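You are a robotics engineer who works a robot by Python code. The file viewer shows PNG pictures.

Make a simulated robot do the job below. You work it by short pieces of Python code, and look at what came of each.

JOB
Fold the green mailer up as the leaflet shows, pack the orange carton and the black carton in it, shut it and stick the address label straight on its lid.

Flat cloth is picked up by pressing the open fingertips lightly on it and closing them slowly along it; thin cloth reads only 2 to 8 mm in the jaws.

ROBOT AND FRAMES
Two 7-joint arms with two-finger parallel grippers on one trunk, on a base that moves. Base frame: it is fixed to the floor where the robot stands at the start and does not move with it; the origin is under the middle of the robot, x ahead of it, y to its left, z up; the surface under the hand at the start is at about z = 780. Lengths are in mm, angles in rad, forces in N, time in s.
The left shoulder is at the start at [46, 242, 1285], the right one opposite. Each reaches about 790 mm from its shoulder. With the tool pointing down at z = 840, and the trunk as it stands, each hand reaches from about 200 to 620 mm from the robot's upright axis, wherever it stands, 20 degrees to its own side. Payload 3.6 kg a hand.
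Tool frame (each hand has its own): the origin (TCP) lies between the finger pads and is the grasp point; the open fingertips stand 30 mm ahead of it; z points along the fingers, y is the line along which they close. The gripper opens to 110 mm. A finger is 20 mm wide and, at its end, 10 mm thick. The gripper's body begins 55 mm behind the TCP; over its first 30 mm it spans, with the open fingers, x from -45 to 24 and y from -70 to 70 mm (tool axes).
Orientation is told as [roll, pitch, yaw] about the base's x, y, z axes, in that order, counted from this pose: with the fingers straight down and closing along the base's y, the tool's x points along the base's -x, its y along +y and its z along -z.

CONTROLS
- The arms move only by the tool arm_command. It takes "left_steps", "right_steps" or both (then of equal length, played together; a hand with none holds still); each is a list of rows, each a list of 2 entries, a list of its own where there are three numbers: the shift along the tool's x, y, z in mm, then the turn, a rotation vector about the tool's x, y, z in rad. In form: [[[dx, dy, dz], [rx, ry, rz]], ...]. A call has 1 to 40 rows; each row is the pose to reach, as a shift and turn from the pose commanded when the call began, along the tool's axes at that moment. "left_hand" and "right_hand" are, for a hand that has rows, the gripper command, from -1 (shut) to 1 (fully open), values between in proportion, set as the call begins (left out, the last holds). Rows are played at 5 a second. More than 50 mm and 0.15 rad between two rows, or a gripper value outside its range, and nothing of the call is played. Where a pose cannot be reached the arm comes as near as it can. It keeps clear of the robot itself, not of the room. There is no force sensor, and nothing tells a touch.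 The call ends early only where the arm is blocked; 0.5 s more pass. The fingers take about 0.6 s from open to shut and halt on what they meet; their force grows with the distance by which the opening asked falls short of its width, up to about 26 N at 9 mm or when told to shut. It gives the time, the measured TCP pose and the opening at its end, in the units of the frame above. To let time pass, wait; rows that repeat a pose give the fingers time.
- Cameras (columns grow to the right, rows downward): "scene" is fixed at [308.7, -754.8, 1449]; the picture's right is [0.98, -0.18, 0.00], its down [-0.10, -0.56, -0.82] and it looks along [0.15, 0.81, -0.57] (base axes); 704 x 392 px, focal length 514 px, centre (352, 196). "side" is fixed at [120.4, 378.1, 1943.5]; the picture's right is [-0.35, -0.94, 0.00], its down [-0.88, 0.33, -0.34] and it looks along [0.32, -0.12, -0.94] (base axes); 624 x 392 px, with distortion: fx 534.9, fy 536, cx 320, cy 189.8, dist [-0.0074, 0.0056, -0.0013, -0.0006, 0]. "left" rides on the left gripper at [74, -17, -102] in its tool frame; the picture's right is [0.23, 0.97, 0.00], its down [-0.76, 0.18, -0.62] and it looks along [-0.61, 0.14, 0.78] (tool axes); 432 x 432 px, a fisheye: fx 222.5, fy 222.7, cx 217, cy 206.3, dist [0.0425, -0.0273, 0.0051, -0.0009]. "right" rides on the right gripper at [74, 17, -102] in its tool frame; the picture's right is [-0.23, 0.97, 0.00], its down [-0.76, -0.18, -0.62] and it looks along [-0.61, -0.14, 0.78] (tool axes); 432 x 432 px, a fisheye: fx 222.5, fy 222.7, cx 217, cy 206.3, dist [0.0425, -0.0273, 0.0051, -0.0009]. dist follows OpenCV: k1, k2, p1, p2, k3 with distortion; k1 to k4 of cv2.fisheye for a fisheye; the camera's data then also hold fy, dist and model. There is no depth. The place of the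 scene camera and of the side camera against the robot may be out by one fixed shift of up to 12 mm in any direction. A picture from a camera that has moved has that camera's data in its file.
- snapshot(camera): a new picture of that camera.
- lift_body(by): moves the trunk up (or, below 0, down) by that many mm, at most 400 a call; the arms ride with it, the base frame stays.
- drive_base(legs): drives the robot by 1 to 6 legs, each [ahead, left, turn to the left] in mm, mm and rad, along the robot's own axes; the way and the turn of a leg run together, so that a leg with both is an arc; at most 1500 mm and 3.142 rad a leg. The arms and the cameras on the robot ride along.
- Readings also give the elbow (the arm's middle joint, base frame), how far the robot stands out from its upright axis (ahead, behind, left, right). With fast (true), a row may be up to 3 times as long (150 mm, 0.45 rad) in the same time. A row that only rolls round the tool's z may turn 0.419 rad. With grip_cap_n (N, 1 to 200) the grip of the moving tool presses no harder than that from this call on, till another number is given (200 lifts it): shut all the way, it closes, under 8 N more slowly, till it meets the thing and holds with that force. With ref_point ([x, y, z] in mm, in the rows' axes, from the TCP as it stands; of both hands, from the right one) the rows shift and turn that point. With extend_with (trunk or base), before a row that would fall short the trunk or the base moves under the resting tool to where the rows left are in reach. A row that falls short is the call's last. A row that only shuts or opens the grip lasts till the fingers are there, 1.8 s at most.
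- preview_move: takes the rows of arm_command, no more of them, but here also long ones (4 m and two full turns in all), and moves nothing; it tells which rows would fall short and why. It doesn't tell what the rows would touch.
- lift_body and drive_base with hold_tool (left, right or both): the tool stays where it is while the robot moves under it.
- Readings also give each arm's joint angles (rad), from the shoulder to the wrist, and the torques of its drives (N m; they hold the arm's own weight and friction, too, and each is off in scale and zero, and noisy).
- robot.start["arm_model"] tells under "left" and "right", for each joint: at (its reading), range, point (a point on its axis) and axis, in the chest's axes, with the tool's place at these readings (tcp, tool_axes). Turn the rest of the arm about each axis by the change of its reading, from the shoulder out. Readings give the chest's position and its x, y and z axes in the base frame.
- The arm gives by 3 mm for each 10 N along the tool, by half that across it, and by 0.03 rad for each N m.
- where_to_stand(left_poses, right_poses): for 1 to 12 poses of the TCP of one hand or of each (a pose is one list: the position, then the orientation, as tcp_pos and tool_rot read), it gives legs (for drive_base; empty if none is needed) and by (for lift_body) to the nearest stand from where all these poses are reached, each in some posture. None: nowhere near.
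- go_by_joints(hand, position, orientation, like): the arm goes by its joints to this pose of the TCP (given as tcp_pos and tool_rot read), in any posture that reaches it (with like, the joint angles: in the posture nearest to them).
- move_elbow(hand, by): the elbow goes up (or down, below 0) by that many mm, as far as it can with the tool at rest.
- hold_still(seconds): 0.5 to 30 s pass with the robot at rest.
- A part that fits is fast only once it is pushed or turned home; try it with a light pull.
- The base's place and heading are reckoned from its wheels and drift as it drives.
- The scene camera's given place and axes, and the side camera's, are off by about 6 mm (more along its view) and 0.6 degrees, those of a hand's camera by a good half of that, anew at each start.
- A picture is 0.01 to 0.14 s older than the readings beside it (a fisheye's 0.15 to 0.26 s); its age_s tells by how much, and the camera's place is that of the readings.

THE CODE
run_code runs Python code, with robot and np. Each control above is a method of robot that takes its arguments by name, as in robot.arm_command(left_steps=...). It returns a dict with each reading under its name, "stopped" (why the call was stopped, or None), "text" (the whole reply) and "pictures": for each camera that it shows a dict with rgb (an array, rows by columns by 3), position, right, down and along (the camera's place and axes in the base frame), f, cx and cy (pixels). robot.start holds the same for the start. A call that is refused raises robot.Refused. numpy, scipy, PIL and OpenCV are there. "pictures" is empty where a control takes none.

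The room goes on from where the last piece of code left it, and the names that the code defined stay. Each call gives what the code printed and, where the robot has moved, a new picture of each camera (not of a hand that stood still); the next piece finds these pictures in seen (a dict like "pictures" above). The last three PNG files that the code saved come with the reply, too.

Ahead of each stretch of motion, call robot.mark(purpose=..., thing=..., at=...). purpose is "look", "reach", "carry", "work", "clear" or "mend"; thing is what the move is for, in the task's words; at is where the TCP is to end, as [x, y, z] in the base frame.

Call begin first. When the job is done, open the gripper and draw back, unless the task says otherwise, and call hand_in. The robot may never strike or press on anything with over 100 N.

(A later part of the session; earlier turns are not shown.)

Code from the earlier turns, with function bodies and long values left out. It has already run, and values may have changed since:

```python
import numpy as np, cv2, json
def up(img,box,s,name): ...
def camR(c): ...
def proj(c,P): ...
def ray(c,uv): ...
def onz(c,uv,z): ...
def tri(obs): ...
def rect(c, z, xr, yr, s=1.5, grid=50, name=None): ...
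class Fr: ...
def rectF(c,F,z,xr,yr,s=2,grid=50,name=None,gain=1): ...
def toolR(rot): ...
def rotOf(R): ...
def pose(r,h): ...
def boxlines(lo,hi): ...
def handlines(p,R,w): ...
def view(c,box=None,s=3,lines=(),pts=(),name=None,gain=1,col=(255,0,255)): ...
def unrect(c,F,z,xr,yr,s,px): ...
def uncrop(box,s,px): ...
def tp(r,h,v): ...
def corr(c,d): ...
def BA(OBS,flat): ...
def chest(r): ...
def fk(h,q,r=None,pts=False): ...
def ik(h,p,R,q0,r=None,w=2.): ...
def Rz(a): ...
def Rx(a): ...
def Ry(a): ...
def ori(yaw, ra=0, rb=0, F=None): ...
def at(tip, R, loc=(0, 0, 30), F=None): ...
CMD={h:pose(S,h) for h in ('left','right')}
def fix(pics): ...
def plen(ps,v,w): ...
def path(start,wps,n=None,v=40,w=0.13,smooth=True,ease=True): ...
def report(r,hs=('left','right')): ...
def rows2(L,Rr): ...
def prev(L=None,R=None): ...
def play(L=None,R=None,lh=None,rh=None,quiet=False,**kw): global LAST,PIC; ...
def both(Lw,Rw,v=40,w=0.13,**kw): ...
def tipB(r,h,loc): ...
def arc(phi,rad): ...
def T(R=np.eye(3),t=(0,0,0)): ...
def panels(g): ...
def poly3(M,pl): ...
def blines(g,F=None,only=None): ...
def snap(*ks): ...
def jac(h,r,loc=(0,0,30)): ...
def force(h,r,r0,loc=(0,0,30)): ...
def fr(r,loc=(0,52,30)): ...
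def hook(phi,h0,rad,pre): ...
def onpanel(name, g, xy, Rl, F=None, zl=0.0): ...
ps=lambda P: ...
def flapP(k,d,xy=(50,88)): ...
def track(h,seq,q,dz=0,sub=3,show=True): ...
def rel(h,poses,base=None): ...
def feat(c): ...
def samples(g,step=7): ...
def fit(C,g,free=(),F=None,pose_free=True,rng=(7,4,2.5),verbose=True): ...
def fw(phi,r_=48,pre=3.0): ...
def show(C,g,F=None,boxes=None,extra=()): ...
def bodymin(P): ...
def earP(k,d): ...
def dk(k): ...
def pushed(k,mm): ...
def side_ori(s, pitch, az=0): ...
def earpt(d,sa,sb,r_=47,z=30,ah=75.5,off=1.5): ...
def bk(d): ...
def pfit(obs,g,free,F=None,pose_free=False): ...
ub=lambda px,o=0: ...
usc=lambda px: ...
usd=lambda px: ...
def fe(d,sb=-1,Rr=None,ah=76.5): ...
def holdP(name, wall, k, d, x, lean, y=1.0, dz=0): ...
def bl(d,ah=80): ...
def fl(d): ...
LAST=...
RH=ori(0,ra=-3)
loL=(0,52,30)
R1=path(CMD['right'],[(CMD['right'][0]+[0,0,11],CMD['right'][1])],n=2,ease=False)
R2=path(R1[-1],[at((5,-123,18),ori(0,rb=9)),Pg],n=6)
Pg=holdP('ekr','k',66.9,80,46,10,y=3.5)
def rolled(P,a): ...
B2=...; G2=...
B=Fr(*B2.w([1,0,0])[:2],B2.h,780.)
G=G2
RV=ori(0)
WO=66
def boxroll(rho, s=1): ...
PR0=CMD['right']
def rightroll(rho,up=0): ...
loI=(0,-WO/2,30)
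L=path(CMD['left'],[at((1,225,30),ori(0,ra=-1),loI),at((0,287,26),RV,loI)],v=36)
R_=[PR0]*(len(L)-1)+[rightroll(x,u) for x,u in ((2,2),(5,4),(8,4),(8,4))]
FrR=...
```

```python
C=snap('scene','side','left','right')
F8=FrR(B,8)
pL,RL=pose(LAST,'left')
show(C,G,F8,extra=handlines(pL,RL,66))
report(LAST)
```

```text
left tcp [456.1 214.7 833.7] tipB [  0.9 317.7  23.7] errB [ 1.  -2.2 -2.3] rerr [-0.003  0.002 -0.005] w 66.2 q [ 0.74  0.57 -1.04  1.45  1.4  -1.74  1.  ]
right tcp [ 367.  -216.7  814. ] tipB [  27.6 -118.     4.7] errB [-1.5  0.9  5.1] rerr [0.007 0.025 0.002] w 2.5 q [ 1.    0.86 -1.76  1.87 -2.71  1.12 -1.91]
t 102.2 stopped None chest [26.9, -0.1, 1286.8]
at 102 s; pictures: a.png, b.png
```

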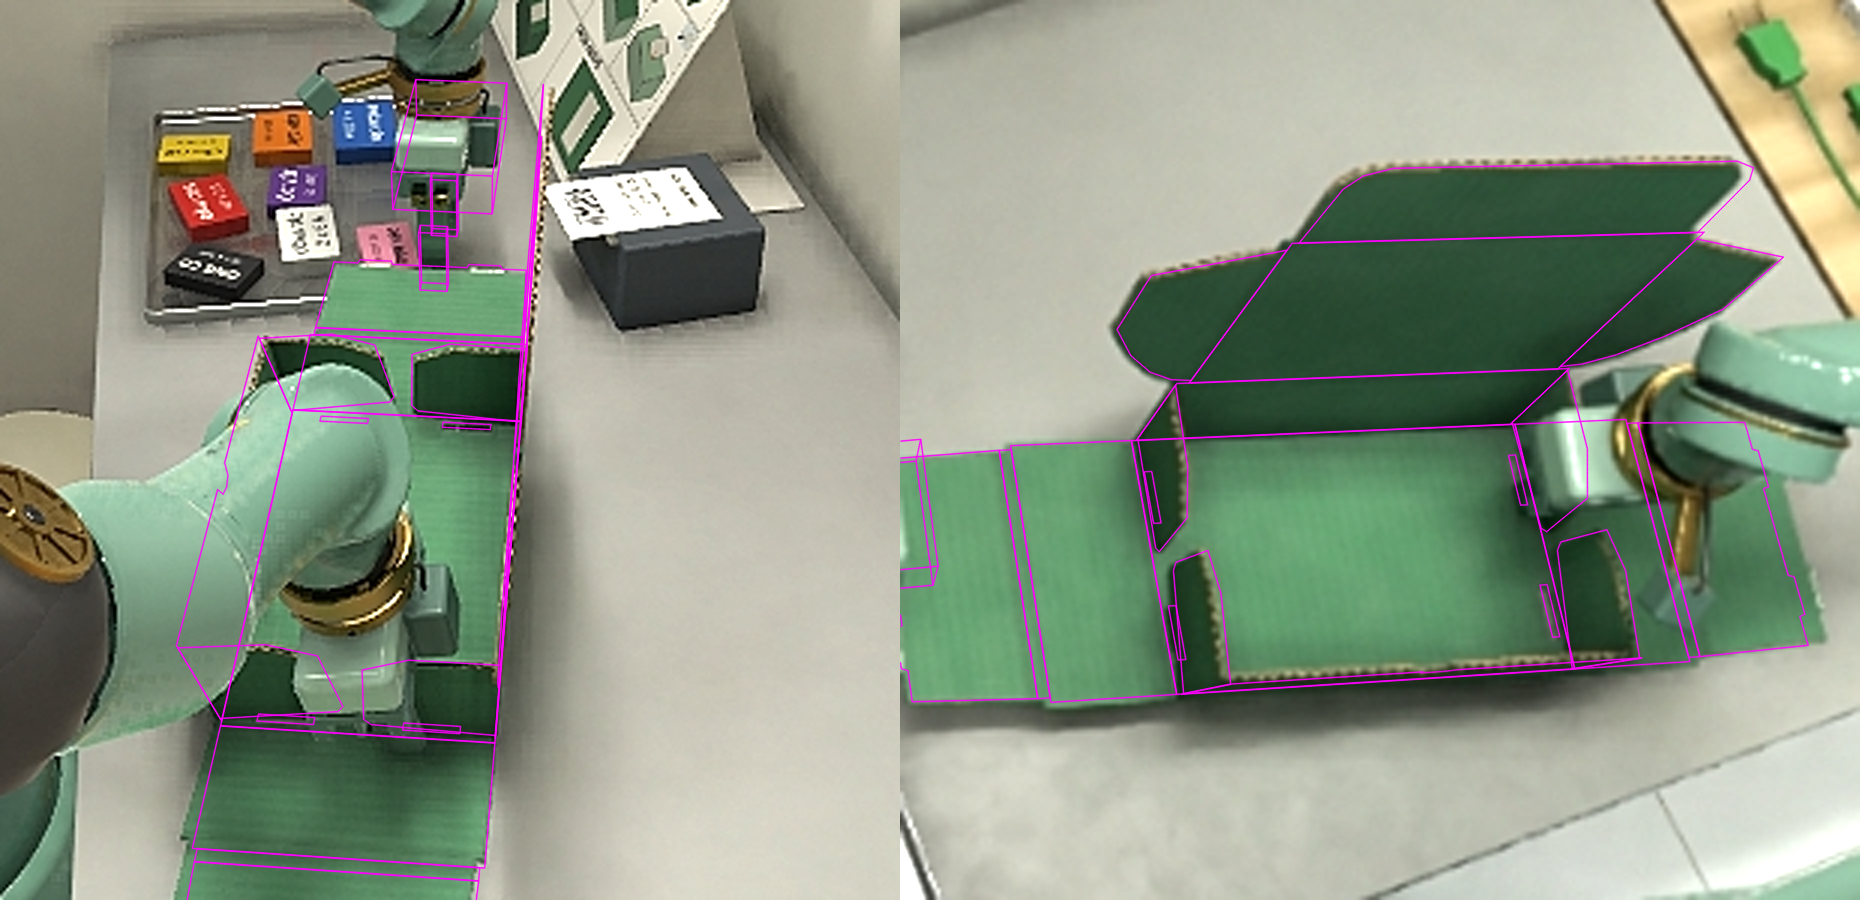

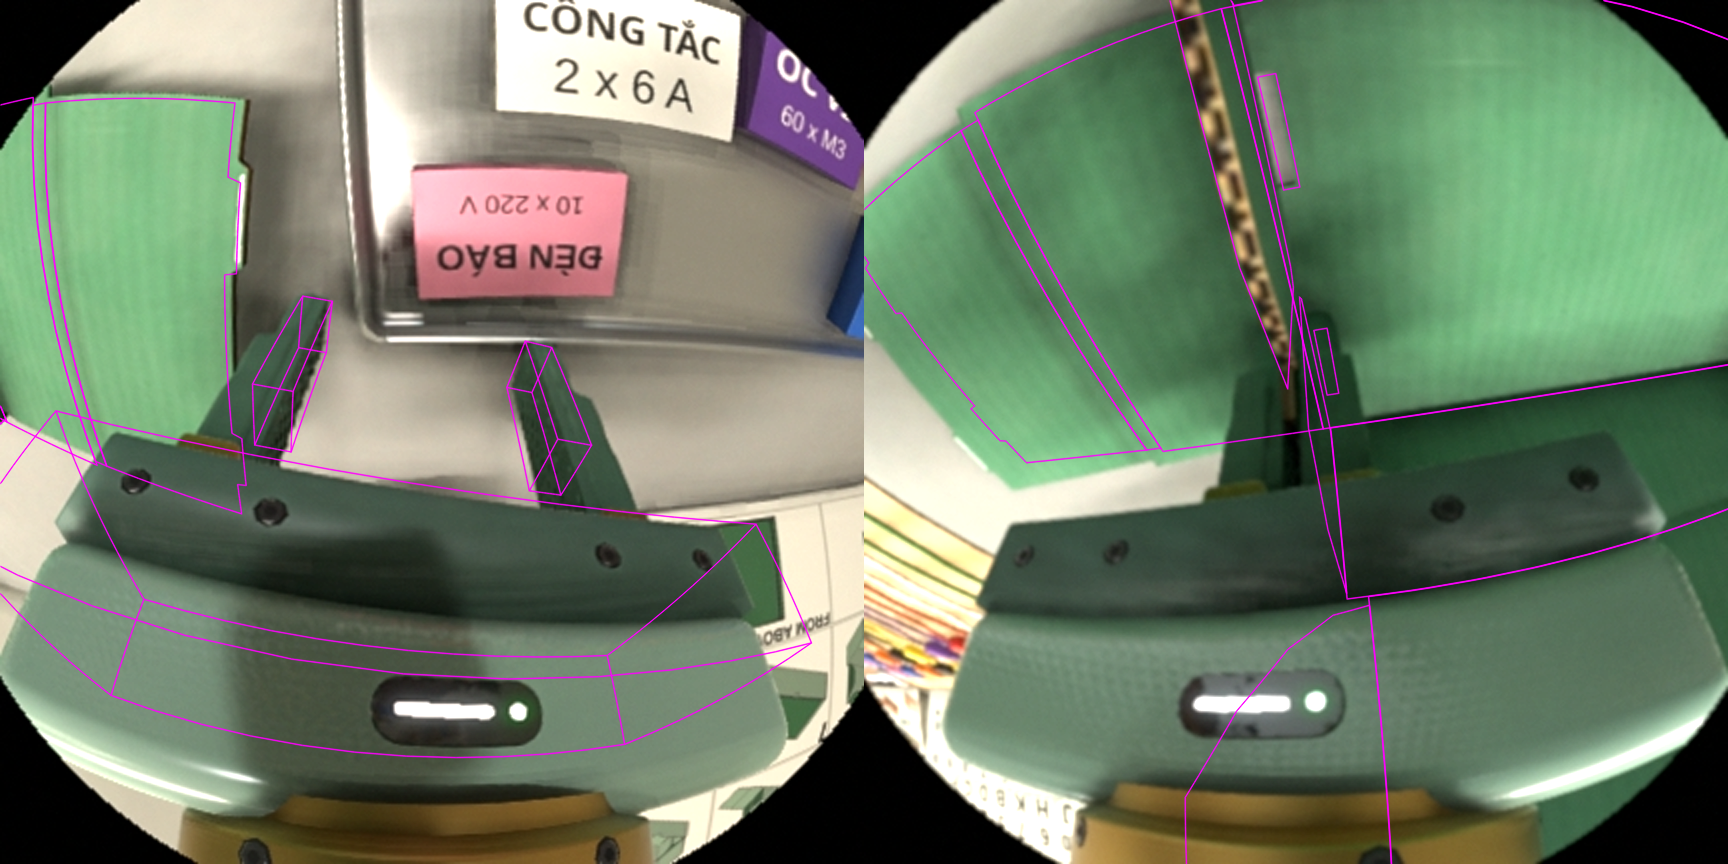

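```python
loC=(0,-48,0)
def edgeP(rho,psi,r,s=1):
    return boxroll(rho,s)([0,s*(117.5+r*np.cos(np.radians(psi))),1.8+r*np.sin(np.radians(psi))])
seq=[(8,0.3,151),(8,2,147.5),(8,5.5,145),(7.5,11,143.3),(6.5,18,142.3),(5,27,141),(3.3,37,139.5),(1.7,47,138),(0.5,56,136.5),(0,62,135.5)]
off=np.array([-1,2,2.])
L=[at(edgeP(*q)+off,RV,loC) for q in seq]
Rr=[rightroll(q[0],q[0]/2) for q in seq]
for q in seq: print(edgeP(*q).round(1))
print(B.l(CMD['left'][0]+CMD['left'][1]@loC))
prev(L,Rr)
robot.mark(purpose='work',thing='left side wall of the mailer',at=L[-1][0].round().tolist())
r=play(L,Rr)
robot.hold_still(seconds=0.5) if False else None
C=snap('scene','side','left','right')
g=dict(G,sl=40,tl=22,il=22)
pL,RL=pose(LAST,'left')
show(C,g,B,extra=handlines(pL,RL,66))
```

```text
[  0.  264.4  56.3]
[  0.  260.2  60.1]
[  0.  256.   68.3]
[  0.  251.1  77.9]
[  0.  245.3  87.4]
[  0. 236.  97.]
[  0.  223.4 105.6]
[  0.  208.4 112.4]
[  0.  192.8 117.7]
[  0.  181.1 121.4]
[  0. 272.  56.]
preview: every row is in reach
left tcp [432.6 130.8 904. ] tipB [ -0.8 230.6  94. ] errB [ 0.3 -0.4  0.6] rerr [-0.004  0.001 -0.003] w 66.3 q [ 0.86  0.48 -1.13  1.67  1.57 -2.    1.42]
right tcp [ 367.4 -213.1  814. ] tipB [  27.3 -118.3    4.4] errB [-2.   0.4  8.6] rerr [0.015 0.017 0.002] w 2.5 q [ 1.05  0.77 -1.81  1.84 -2.77  1.3  -1.93]
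t 104.5 stopped None chest [24.3, 0.0, 1288.0]
at 105 s; pictures: scene, right, left, side, a.png, b.png
```

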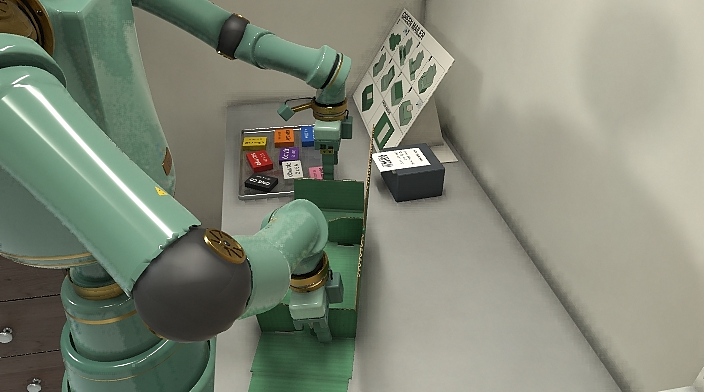

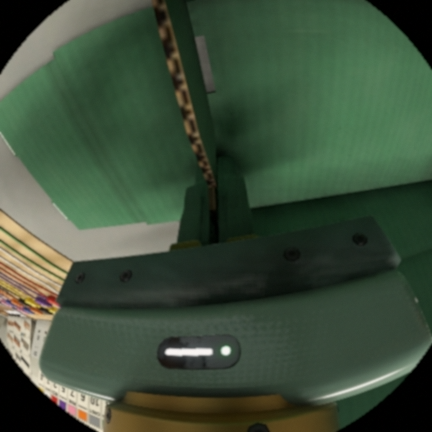

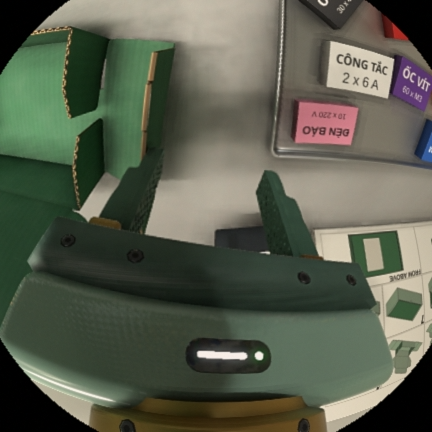

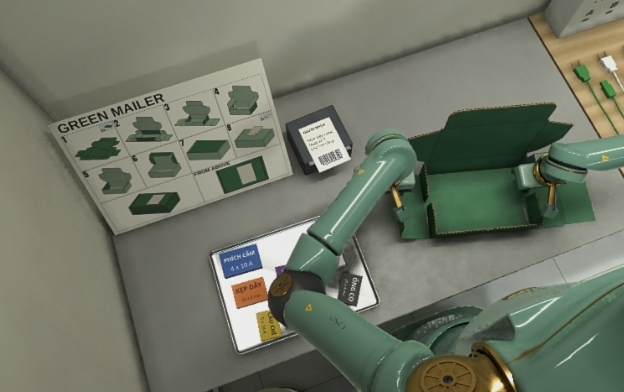

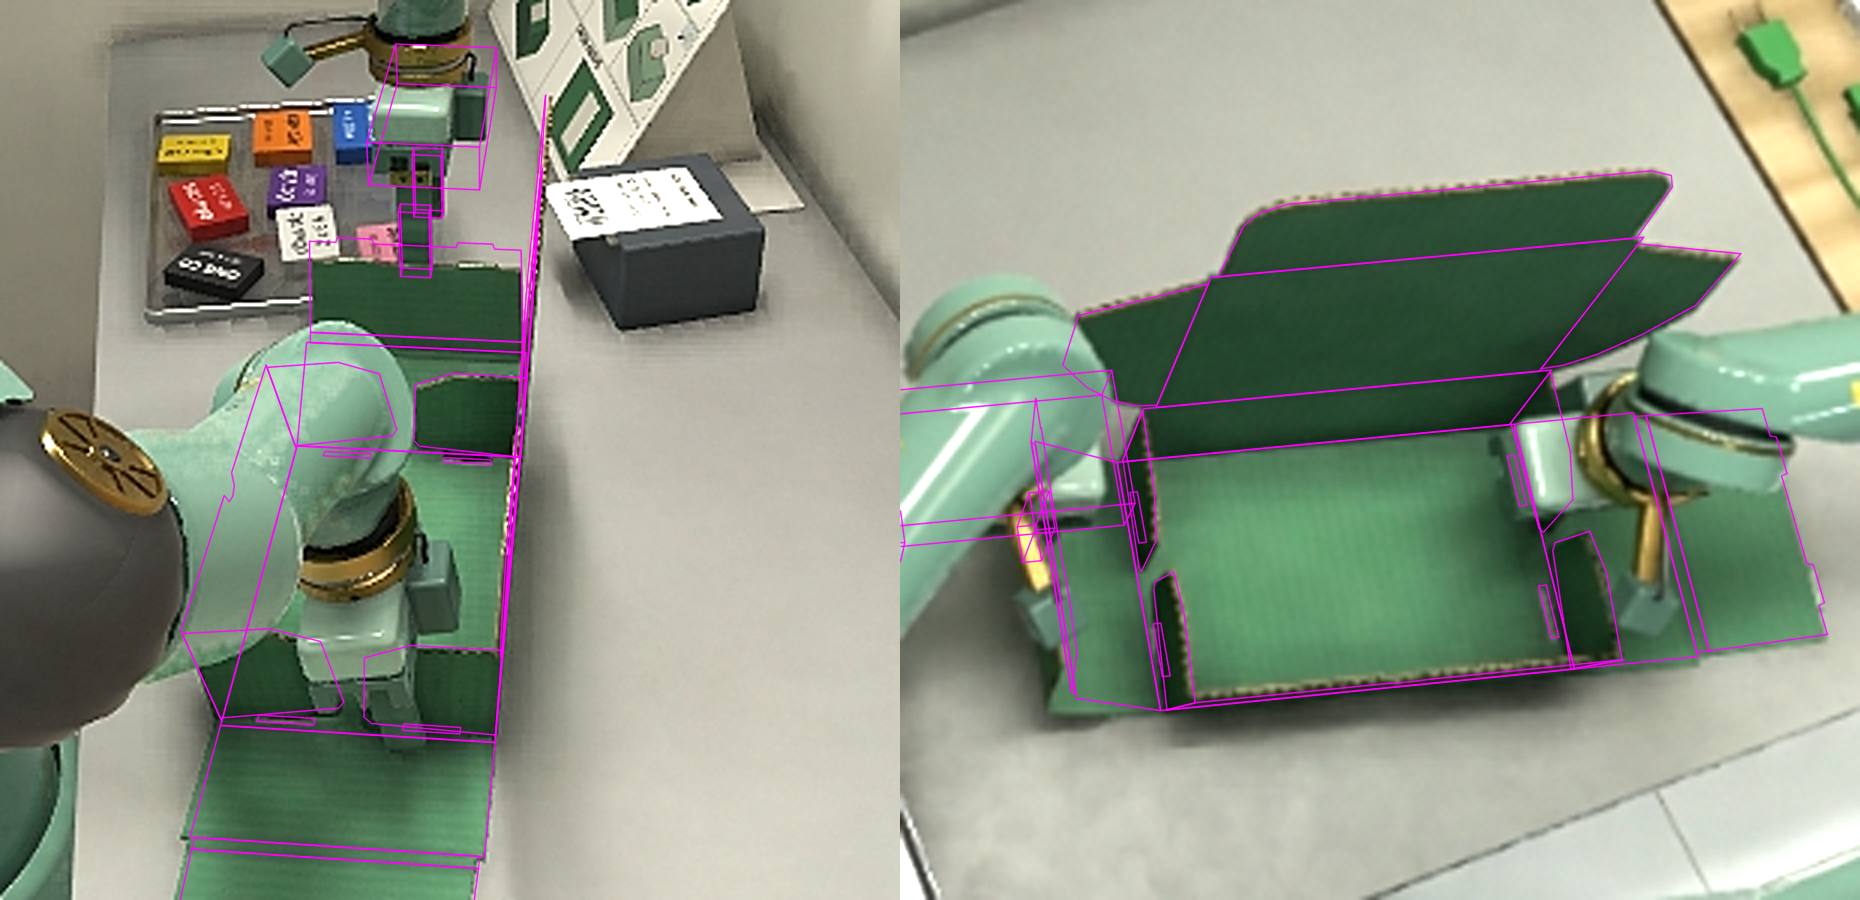

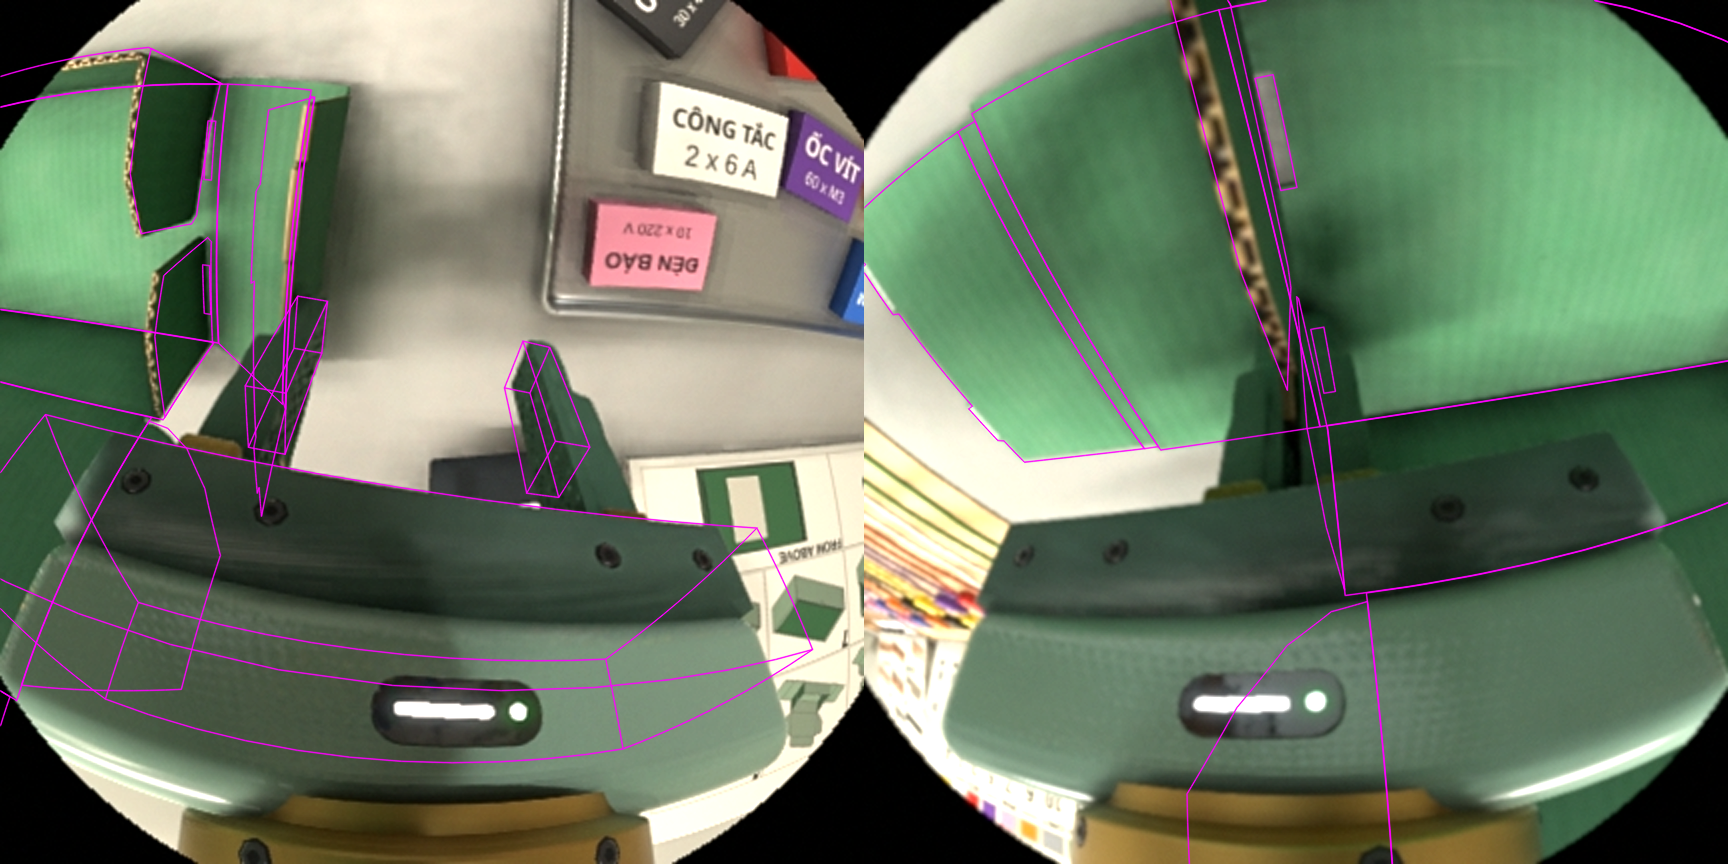

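```python
C=snap('scene','side','left','right')
view(C['left'],(60,10,220,200),5,name='a.png',gain=1.8)
view(C['scene'],(280,160,380,260),8,name='b.png',gain=1.8)
```

```text
at 105 s; pictures: a.png, b.png
```

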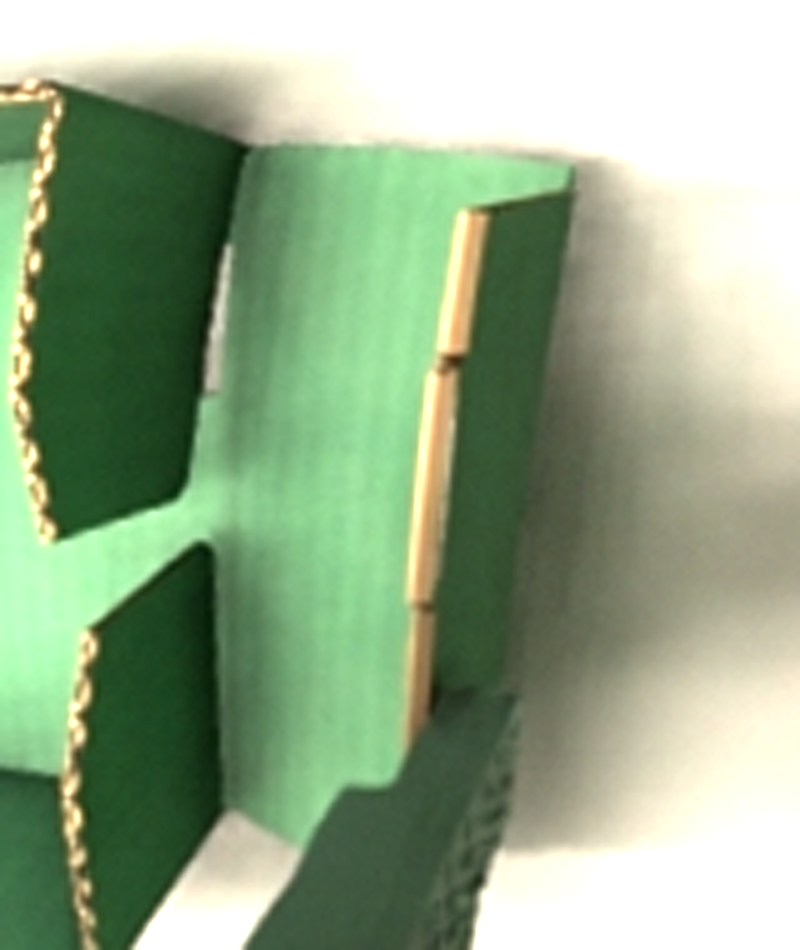

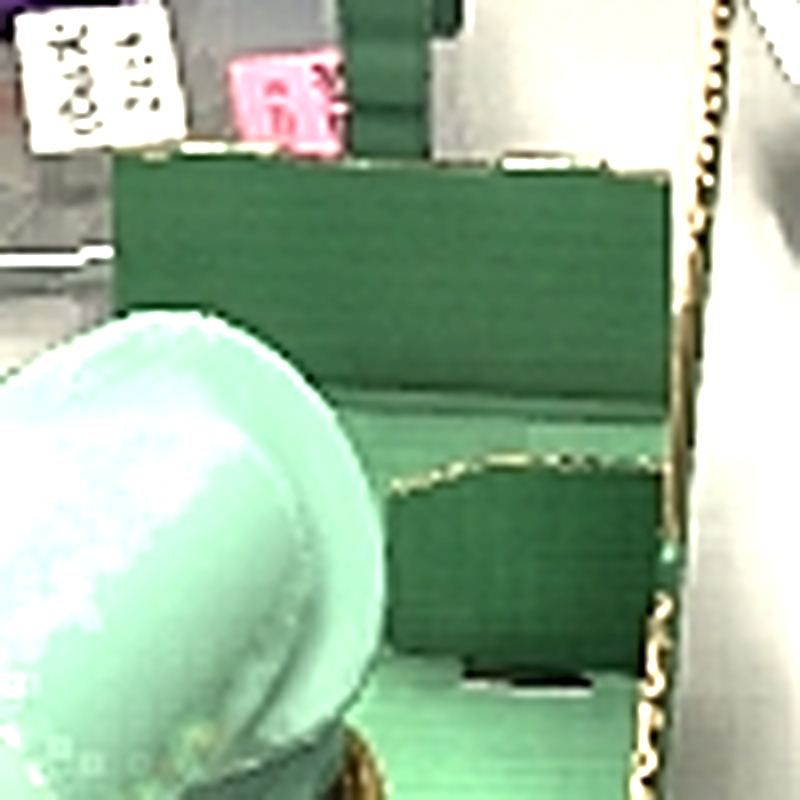

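```python
u1=lambda px:uncrop(np.array([60,10]),5,px); u2=lambda px:uncrop(np.array([280,160]),8,px)
P=panels(dict(G,sl=25,tl=30,il=30)); print(P['sl'][0].round(2))
# local y of left flap: +y -> -a
obs=[(C['left'],'il',(69,69.4),u1((474,209))),(C['left'],'il',(0,72),u1((572,188))),(C['left'],'sl',(71,74.5),u1((573,163))),(C['left'],'sl',(0,74.5),u1((247,148))),
     (C['left'],'il',(72.5,28),u1((420,600))),
     (C['scene'],'il',(69,69.4),u2((110,150))),(C['scene'],'il',(69,-69.4),u2((670,176))),(C['scene'],'il',(0,-72),u2((665,402)))]
F1,g1=pfit(obs,dict(G,sl=25,tl=30,il=30),['sl','tl','il'],pose_free=True)
print(B.l(F1.o))
P=panels(g1)
for n,xy in (('sl',(71,0)),('il',(0,0)),('il',(69,0))): print(n,B.l(F1.w((P[n][0]@[*xy,0,1])[:3])).round(1))
print('tip back corner',tipB(LAST,'left',(0,-33-8,30)))
```

```text
[[  0.    -1.    -0.     0.  ]
 [  0.91   0.    -0.42 117.5 ]
 [  0.42   0.     0.91   1.8 ]
 [  0.     0.     0.     1.  ]]
[373.1 -94.3] -14.62 {'sl': 22.5, 'tl': 44.1, 'il': 20.8} [ 0.2  0.1 -0.5  0.6 -2.   2.4  2.9  0.6  0.1 -2.4 -0.5 -0.1 -0.9 -0.3  0.4  0.4]
[-1.957 -2.084  0.   ]
sl [ -1.6 181.   29. ]
il [ -1.6 183.8  35.4]
il [ -1.6 186.9 104.3]
tip back corner [ -0.88 189.59  94.16]
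at 105 s; pictures: none, as the robot has not moved
```

```python
cs=lambda a:np.array([np.cos(np.radians(a)),np.sin(np.radians(a))])
def chain(th,de):
    h0=np.array([117.5,1.8]); h1=h0+71*cs(th); h2=h1+7*cs(th+de/2); return h0,h1,h2,th+de
def Upose(th,de,tau,w=66,xp=51,s=1,a=0,tk=8,R0_=None):
    # upper/inner finger's tip on the inner wall's outer face; tau = wrist leaning outwards
    h0,h1,h2,ph=chain(th,de); n=cs(ph-90)*1.2; R=ori(0,-s*tau)
    if ph<180-tau: p=h2+(xp+tk)*cs(ph)+n; loc=(0,-s*(w/2+tk),30)
    else: p=h2+xp*cs(ph)+n; loc=(0,-s*w/2,30)
    return at([a,s*p[0],p[1]],R,loc)
def lowtip(P,w=66,s=1):
    q=B.l(P[0]+P[1]@[0,s*w/2,30]); d=np.array([s*q[1]-117.5,q[2]-1.8]); return q.round(1),round(np.hypot(*d),1),round(np.degrees(np.arctan2(d[1],d[0])),1)
print((B.R.T@ori(0,-30)).round(2))
S=[(23,65,0),(27,72,15),(32,80,32),(38,87,48),(45,92,56),(55,85,60),(65,80,58),(78,80,45),(90,80,33)]
for q in S:
    P=Upose(*q); print(q,B.l(P[0]+P[1]@[0,-41,30]).round(1),lowtip(P))
L=path(CMD['left'],[Upose(*q) for q in S[1:]],v=20,w=0.13); print(len(L)); prev(L)
print([j['range'] for j in robot.start['arm_model']['left']['joints']] if 'joints' in robot.start['arm_model']['left'] else robot.start['arm_model']['left'])
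```

```text
[[-1.   -0.    0.  ]
 [ 0.    0.87 -0.5 ]
 [ 0.   -0.5  -0.87]]
(23, 65, 0) [  0.  190.1  94.2] (array([  0. , 264.1,  94.2]), np.float64(173.3), np.float64(32.2))
(27, 72, 15) [  0.  175.9  98.7] (array([  0. , 247.4,  79.6]), np.float64(151.4), np.float64(30.9))
(32, 80, 32) [  0.  158.9 101.2] (array([  0. , 221.6,  62. ]), np.float64(120.3), np.float64(30.0))
(38, 87, 48) [ -0.  141.6 101.5] (array([ -0. , 191.1,  46.5]), np.float64(86.1), np.float64(31.2))
(45, 92, 56) [ -0.  126.6 101.3] (array([ -0. , 168. ,  39.9]), np.float64(63.3), np.float64(37.1))
(55, 85, 60) [ -0.  115.  107.5] (array([ -0. , 152. ,  43.4]), np.float64(54.1), np.float64(50.3))
(65, 80, 58) [  0.  100.4 109.9] (array([  0. , 139.6,  47.2]), np.float64(50.5), np.float64(64.1))
(78, 80, 45) [ -0.   76.5 103.3] (array([ -0. , 128.8,  51. ]), np.float64(50.5), np.float64(77.1))
(90, 80, 33) [-0.  56.3 92.6] (array([ -0. , 118.3,  52.3]), np.float64(50.5), np.float64(89.1))
14
preview: every row is in reach
{'at': [0.90181, 1.13534, -0.97686, 1.89805, 1.88234, -1.91271, 1.28962], 'range': [[-1.15192, 2.96706], [-0.40143, 2.56563], [-2.56563, 2.56563], [0.03491, 2.51327], [-2.86234, 2.86234], [-2.86234, 2.86234], [-3.00197, 3.00197]], 'point': [[19.4, 173.5, 0.3], [19.4, 241.5, 0.3], [50.4, 326.4, -24.2], [150.0, 514.2, -82.1], [239.8, 478.6, -84.1], [392.7, 356.7, -72.6], [396.7, 356.7, -127.4]], 'axis': [[0.0, -1.0, -0.0002], [0.6198, -0.0001, 0.7847], [-0.3311, -0.9067, 0.2614], [-0.1155, -0.2359, -0.9649], [-0.7804, 0.6225, -0.0588], [-0.8662, -0.2411, 0.4377], [-0.0735, 0.0001, 0.9973]], 'slides': [False, False, False, False, False, False, False], 'tcp': [406.6, 356.7, -262.1], 'tool_axes': [[-0.9973, -0.0011, -0.0735], [-0.0011, 1.0, -0.0001], [0.0735, -0.0001, -0.9973]]}
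at 105 s; pictures: scene, side
```

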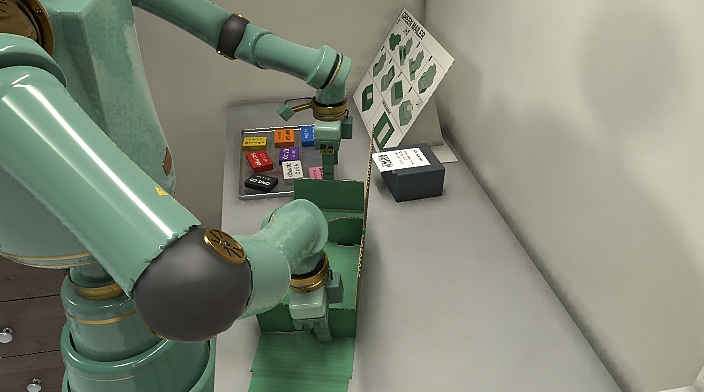

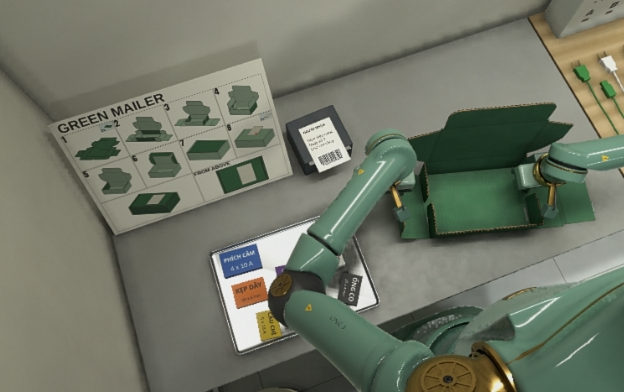

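```python
S=robot.start
SQ=[(25,73,18),(28,82,38),(33,89,54),(41,93,59)]
for q in SQ: print(q,lowtip(Upose(*q)))
L=path(CMD['left'],[Upose(*q) for q in SQ],v=18,w=0.12); print(len(L))
robot.mark(purpose='work',thing='left side wall of the mailer',at=L[-1][0].round().tolist())
r=play(L)
import time; time.sleep(0.25)
C=snap('scene','side','left','right')
g=dict(G,sl=41,tl=46.5,il=46.5)
pL,RL=pose(LAST,'left')
show(C,g,B,extra=handlines(pL,RL,66))
```

```text
(25, 73, 18) (array([  0. , 248.5,  73.7]), np.float64(149.5), np.float64(28.7))
(28, 82, 38) (array([  0., 222.,  52.]), np.float64(115.9), np.float64(25.7))
(33, 89, 54) (array([  0. , 191.8,  38.1]), np.float64(82.7), np.float64(26.0))
(41, 93, 59) (array([ -0. , 170.8,  36.3]), np.float64(63.5), np.float64(32.9))
10
left tcp [420.   80.3 860.9] tipB [ -0.3 152.8  65.7] errB [-0.3 -0.9  0.8] rerr [-0.011 -0.001 -0.002] w 66.5 q [ 0.54  0.38 -0.68  1.18  2.12 -1.59  0.4 ]
right tcp [ 367.4 -213.   814. ] tipB [  27.4 -118.2    4.4] errB [-2.1  0.5  8.6] rerr [0.015 0.015 0.004] w 2.4 q [ 1.05  0.77 -1.81  1.84 -2.77  1.3  -1.93]
t 107.0 stopped None chest [24.3, 0.1, 1288.1]
at 107 s; pictures: scene, left, side, a.png, b.png
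```

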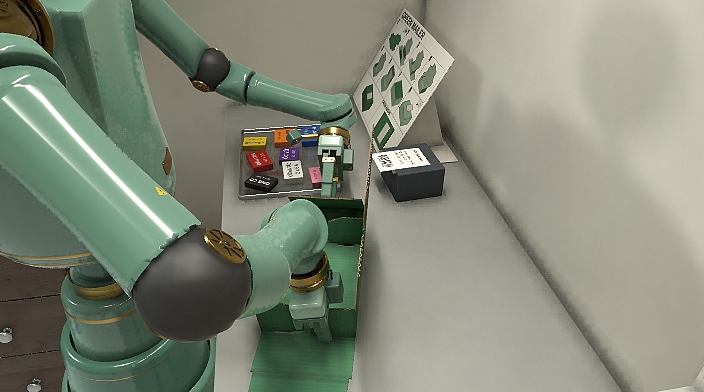

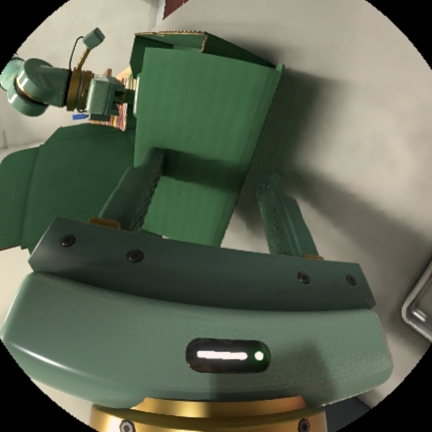

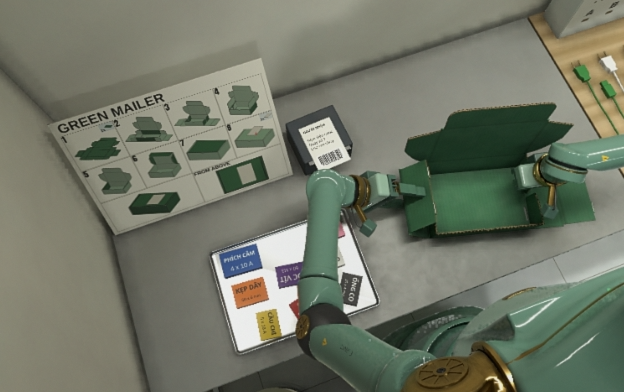

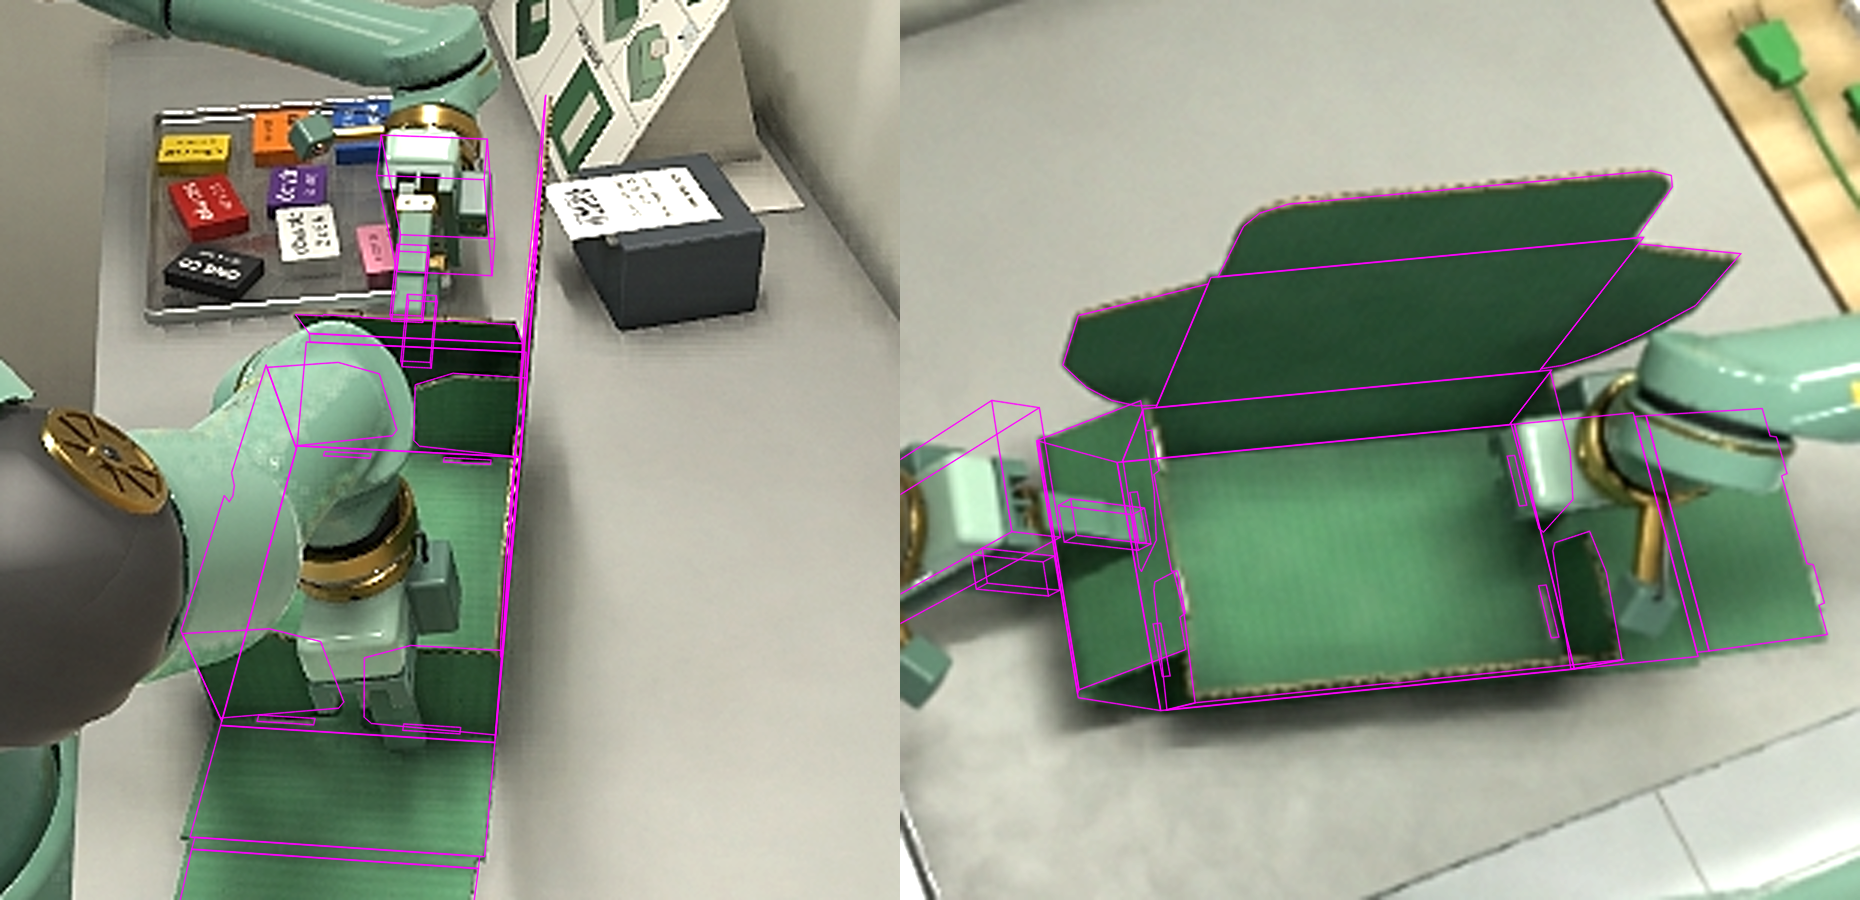

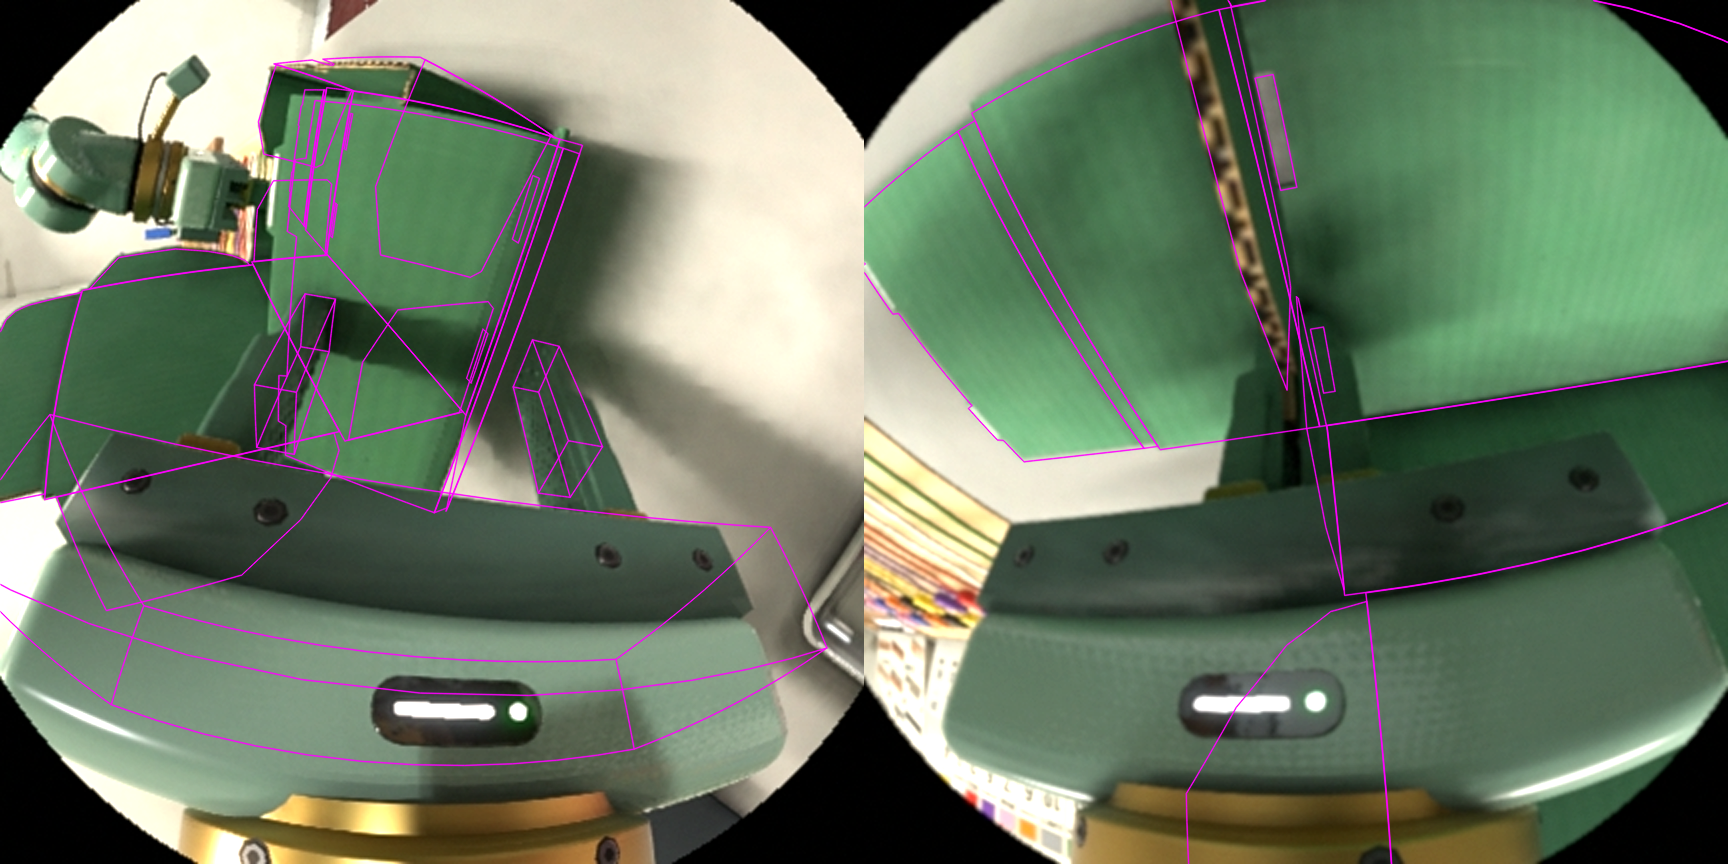

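```python
def Vpose(th,de,w,xp,s=1,a=0,gap=0.,show=True):
    h0,h1,h2,ph=chain(th,de); U=h2+xp*cs(ph)+1.2*cs(ph-90); o=h0+(1.2+gap)*cs(th-90); d=cs(th)
    t=(U-o)@d; n=abs((U-o)@cs(th+90)); r=t-np.sqrt(max(w*w-n*n,0)); Lf=o+r*d; c=U-Lf; tau=np.degrees(np.arctan2(c[1],-c[0]))
    if show: print((th,de,w,xp),'U',U.round(1),'Lf',Lf.round(1),'r',round(r,1),'tau',round(tau,1),'n',round(n,1))
    return at([a,s*U[0],U[1]],ori(0,-s*tau),(0,-s*w/2,30))
W1=[Upose(48,88,60,56,46),Vpose(58,84,56,46),Vpose(72,82,56,46),Vpose(85,82,56,46),Vpose(89,92,56,48),Vpose(89,105,56,51.5)]
print(lowtip(W1[0],56), lowtip(CMD['left'],56))
L=path(CMD['left'],W1,v=16,w=0.11); print(len(L)); prev(L)
```

```text
(58, 84, 56, 46) U [118.4  98.2] Lf [150.4  52.2] r 60.2 tau 55.1 n 51.5
(72, 82, 56, 46) U [95.9 97. ] Lf [137.5  59.6] r 61.1 tau 42.0 n 51.2
(85, 82, 56, 46) U [75.  89.7] Lf [124.   62.6] r 61.1 tau 29.0 n 51.2
(89, 92, 56, 48) U [65.8 78.1] Lf [119.8  63.3] r 61.5 tau 15.4 n 54.2
(89, 105, 56, 51.5) U [63.  65.9] Lf [119.8  64.9] r 63.1 tau 1.0 n 56.8
(array([  0. , 160.5,  45.9]), np.float64(61.6), np.float64(45.7)) (array([  0. , 168.2,  40.6]), np.float64(63.9), np.float64(37.4))
12
preview: every row is in reach
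at 107 s; pictures: scene, side
```

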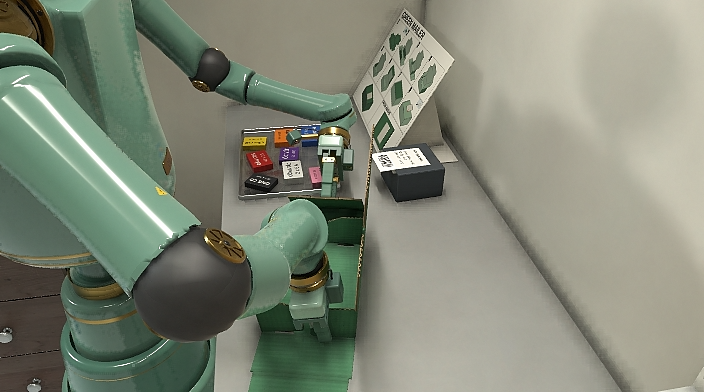

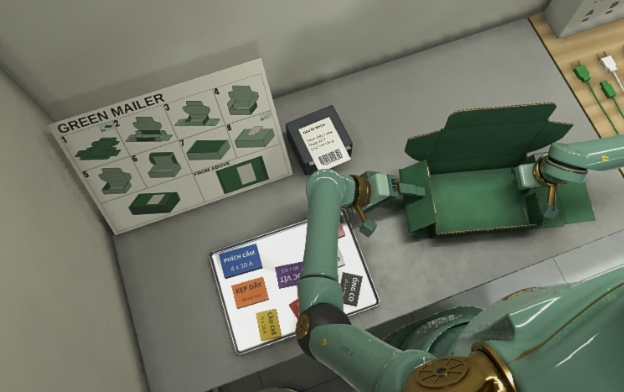

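```python
W1=[Upose(48,88,60,56,46),Vpose(58,84,56,46),Vpose(72,82,56,46),Vpose(84,82,56,46),Upose(88,93,18,56,47),Upose(89,110,6,56,50)]
for P in W1: print(lowtip(P,56))
L=path(CMD['left'],W1,v=16,w=0.11); print(len(L))
robot.mark(purpose='work',thing='left side wall of the mailer',at=L[-1][0].round().tolist())
r=play(L,lh=56)
time.sleep(0.2)
C=snap('scene','side','left','right')
g=dict(G,sl=88,tl=55,il=55)
pL,RL=pose(LAST,'left')
show(C,g,B,extra=handlines(pL,RL,56))
```

```text
(58, 84, 56, 46) U [118.4  98.2] Lf [150.4  52.2] r 60.2 tau 55.1 n 51.5
(72, 82, 56, 46) U [95.9 97. ] Lf [137.5  59.6] r 61.1 tau 42.0 n 51.2
(84, 82, 56, 46) U [76.6 90.4] Lf [125.1  62.5] r 61.1 tau 30.0 n 51.2
(array([  0. , 160.5,  45.9]), np.float64(61.6), np.float64(45.7))
(array([ -0. , 150.4,  52.2]), np.float64(60.2), np.float64(56.9))
(array([ -0. , 137.5,  59.6]), np.float64(61.2), np.float64(70.9))
(array([  0. , 125.1,  62.5]), np.float64(61.2), np.float64(82.9))
(array([  0. , 121.3,  60.8]), np.float64(59.1), np.float64(86.3))
(array([ -0. , 121.1,  55.9]), np.float64(54.2), np.float64(86.2))
11
left tcp [399.9  -0.1 870.8] tipB [ 0.5 92.5 61. ] errB [ 0.4 -0.6  2.1] rerr [-0.006 -0.002  0.001] w 56.5 q [ 0.82  0.19 -1.21  1.5   1.41 -1.87  1.48]
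right tcp [ 367.4 -212.9  814. ] tipB [  27.3 -118.1    4.4] errB [-2.1  0.6  8.6] rerr [0.015 0.015 0.004] w 2.4 q [ 1.05  0.77 -1.81  1.84 -2.77  1.3  -1.93]
t 109.5 stopped None chest [24.1, -0.2, 1287.6]
at 109 s; pictures: scene, left, side, a.png, b.png
```

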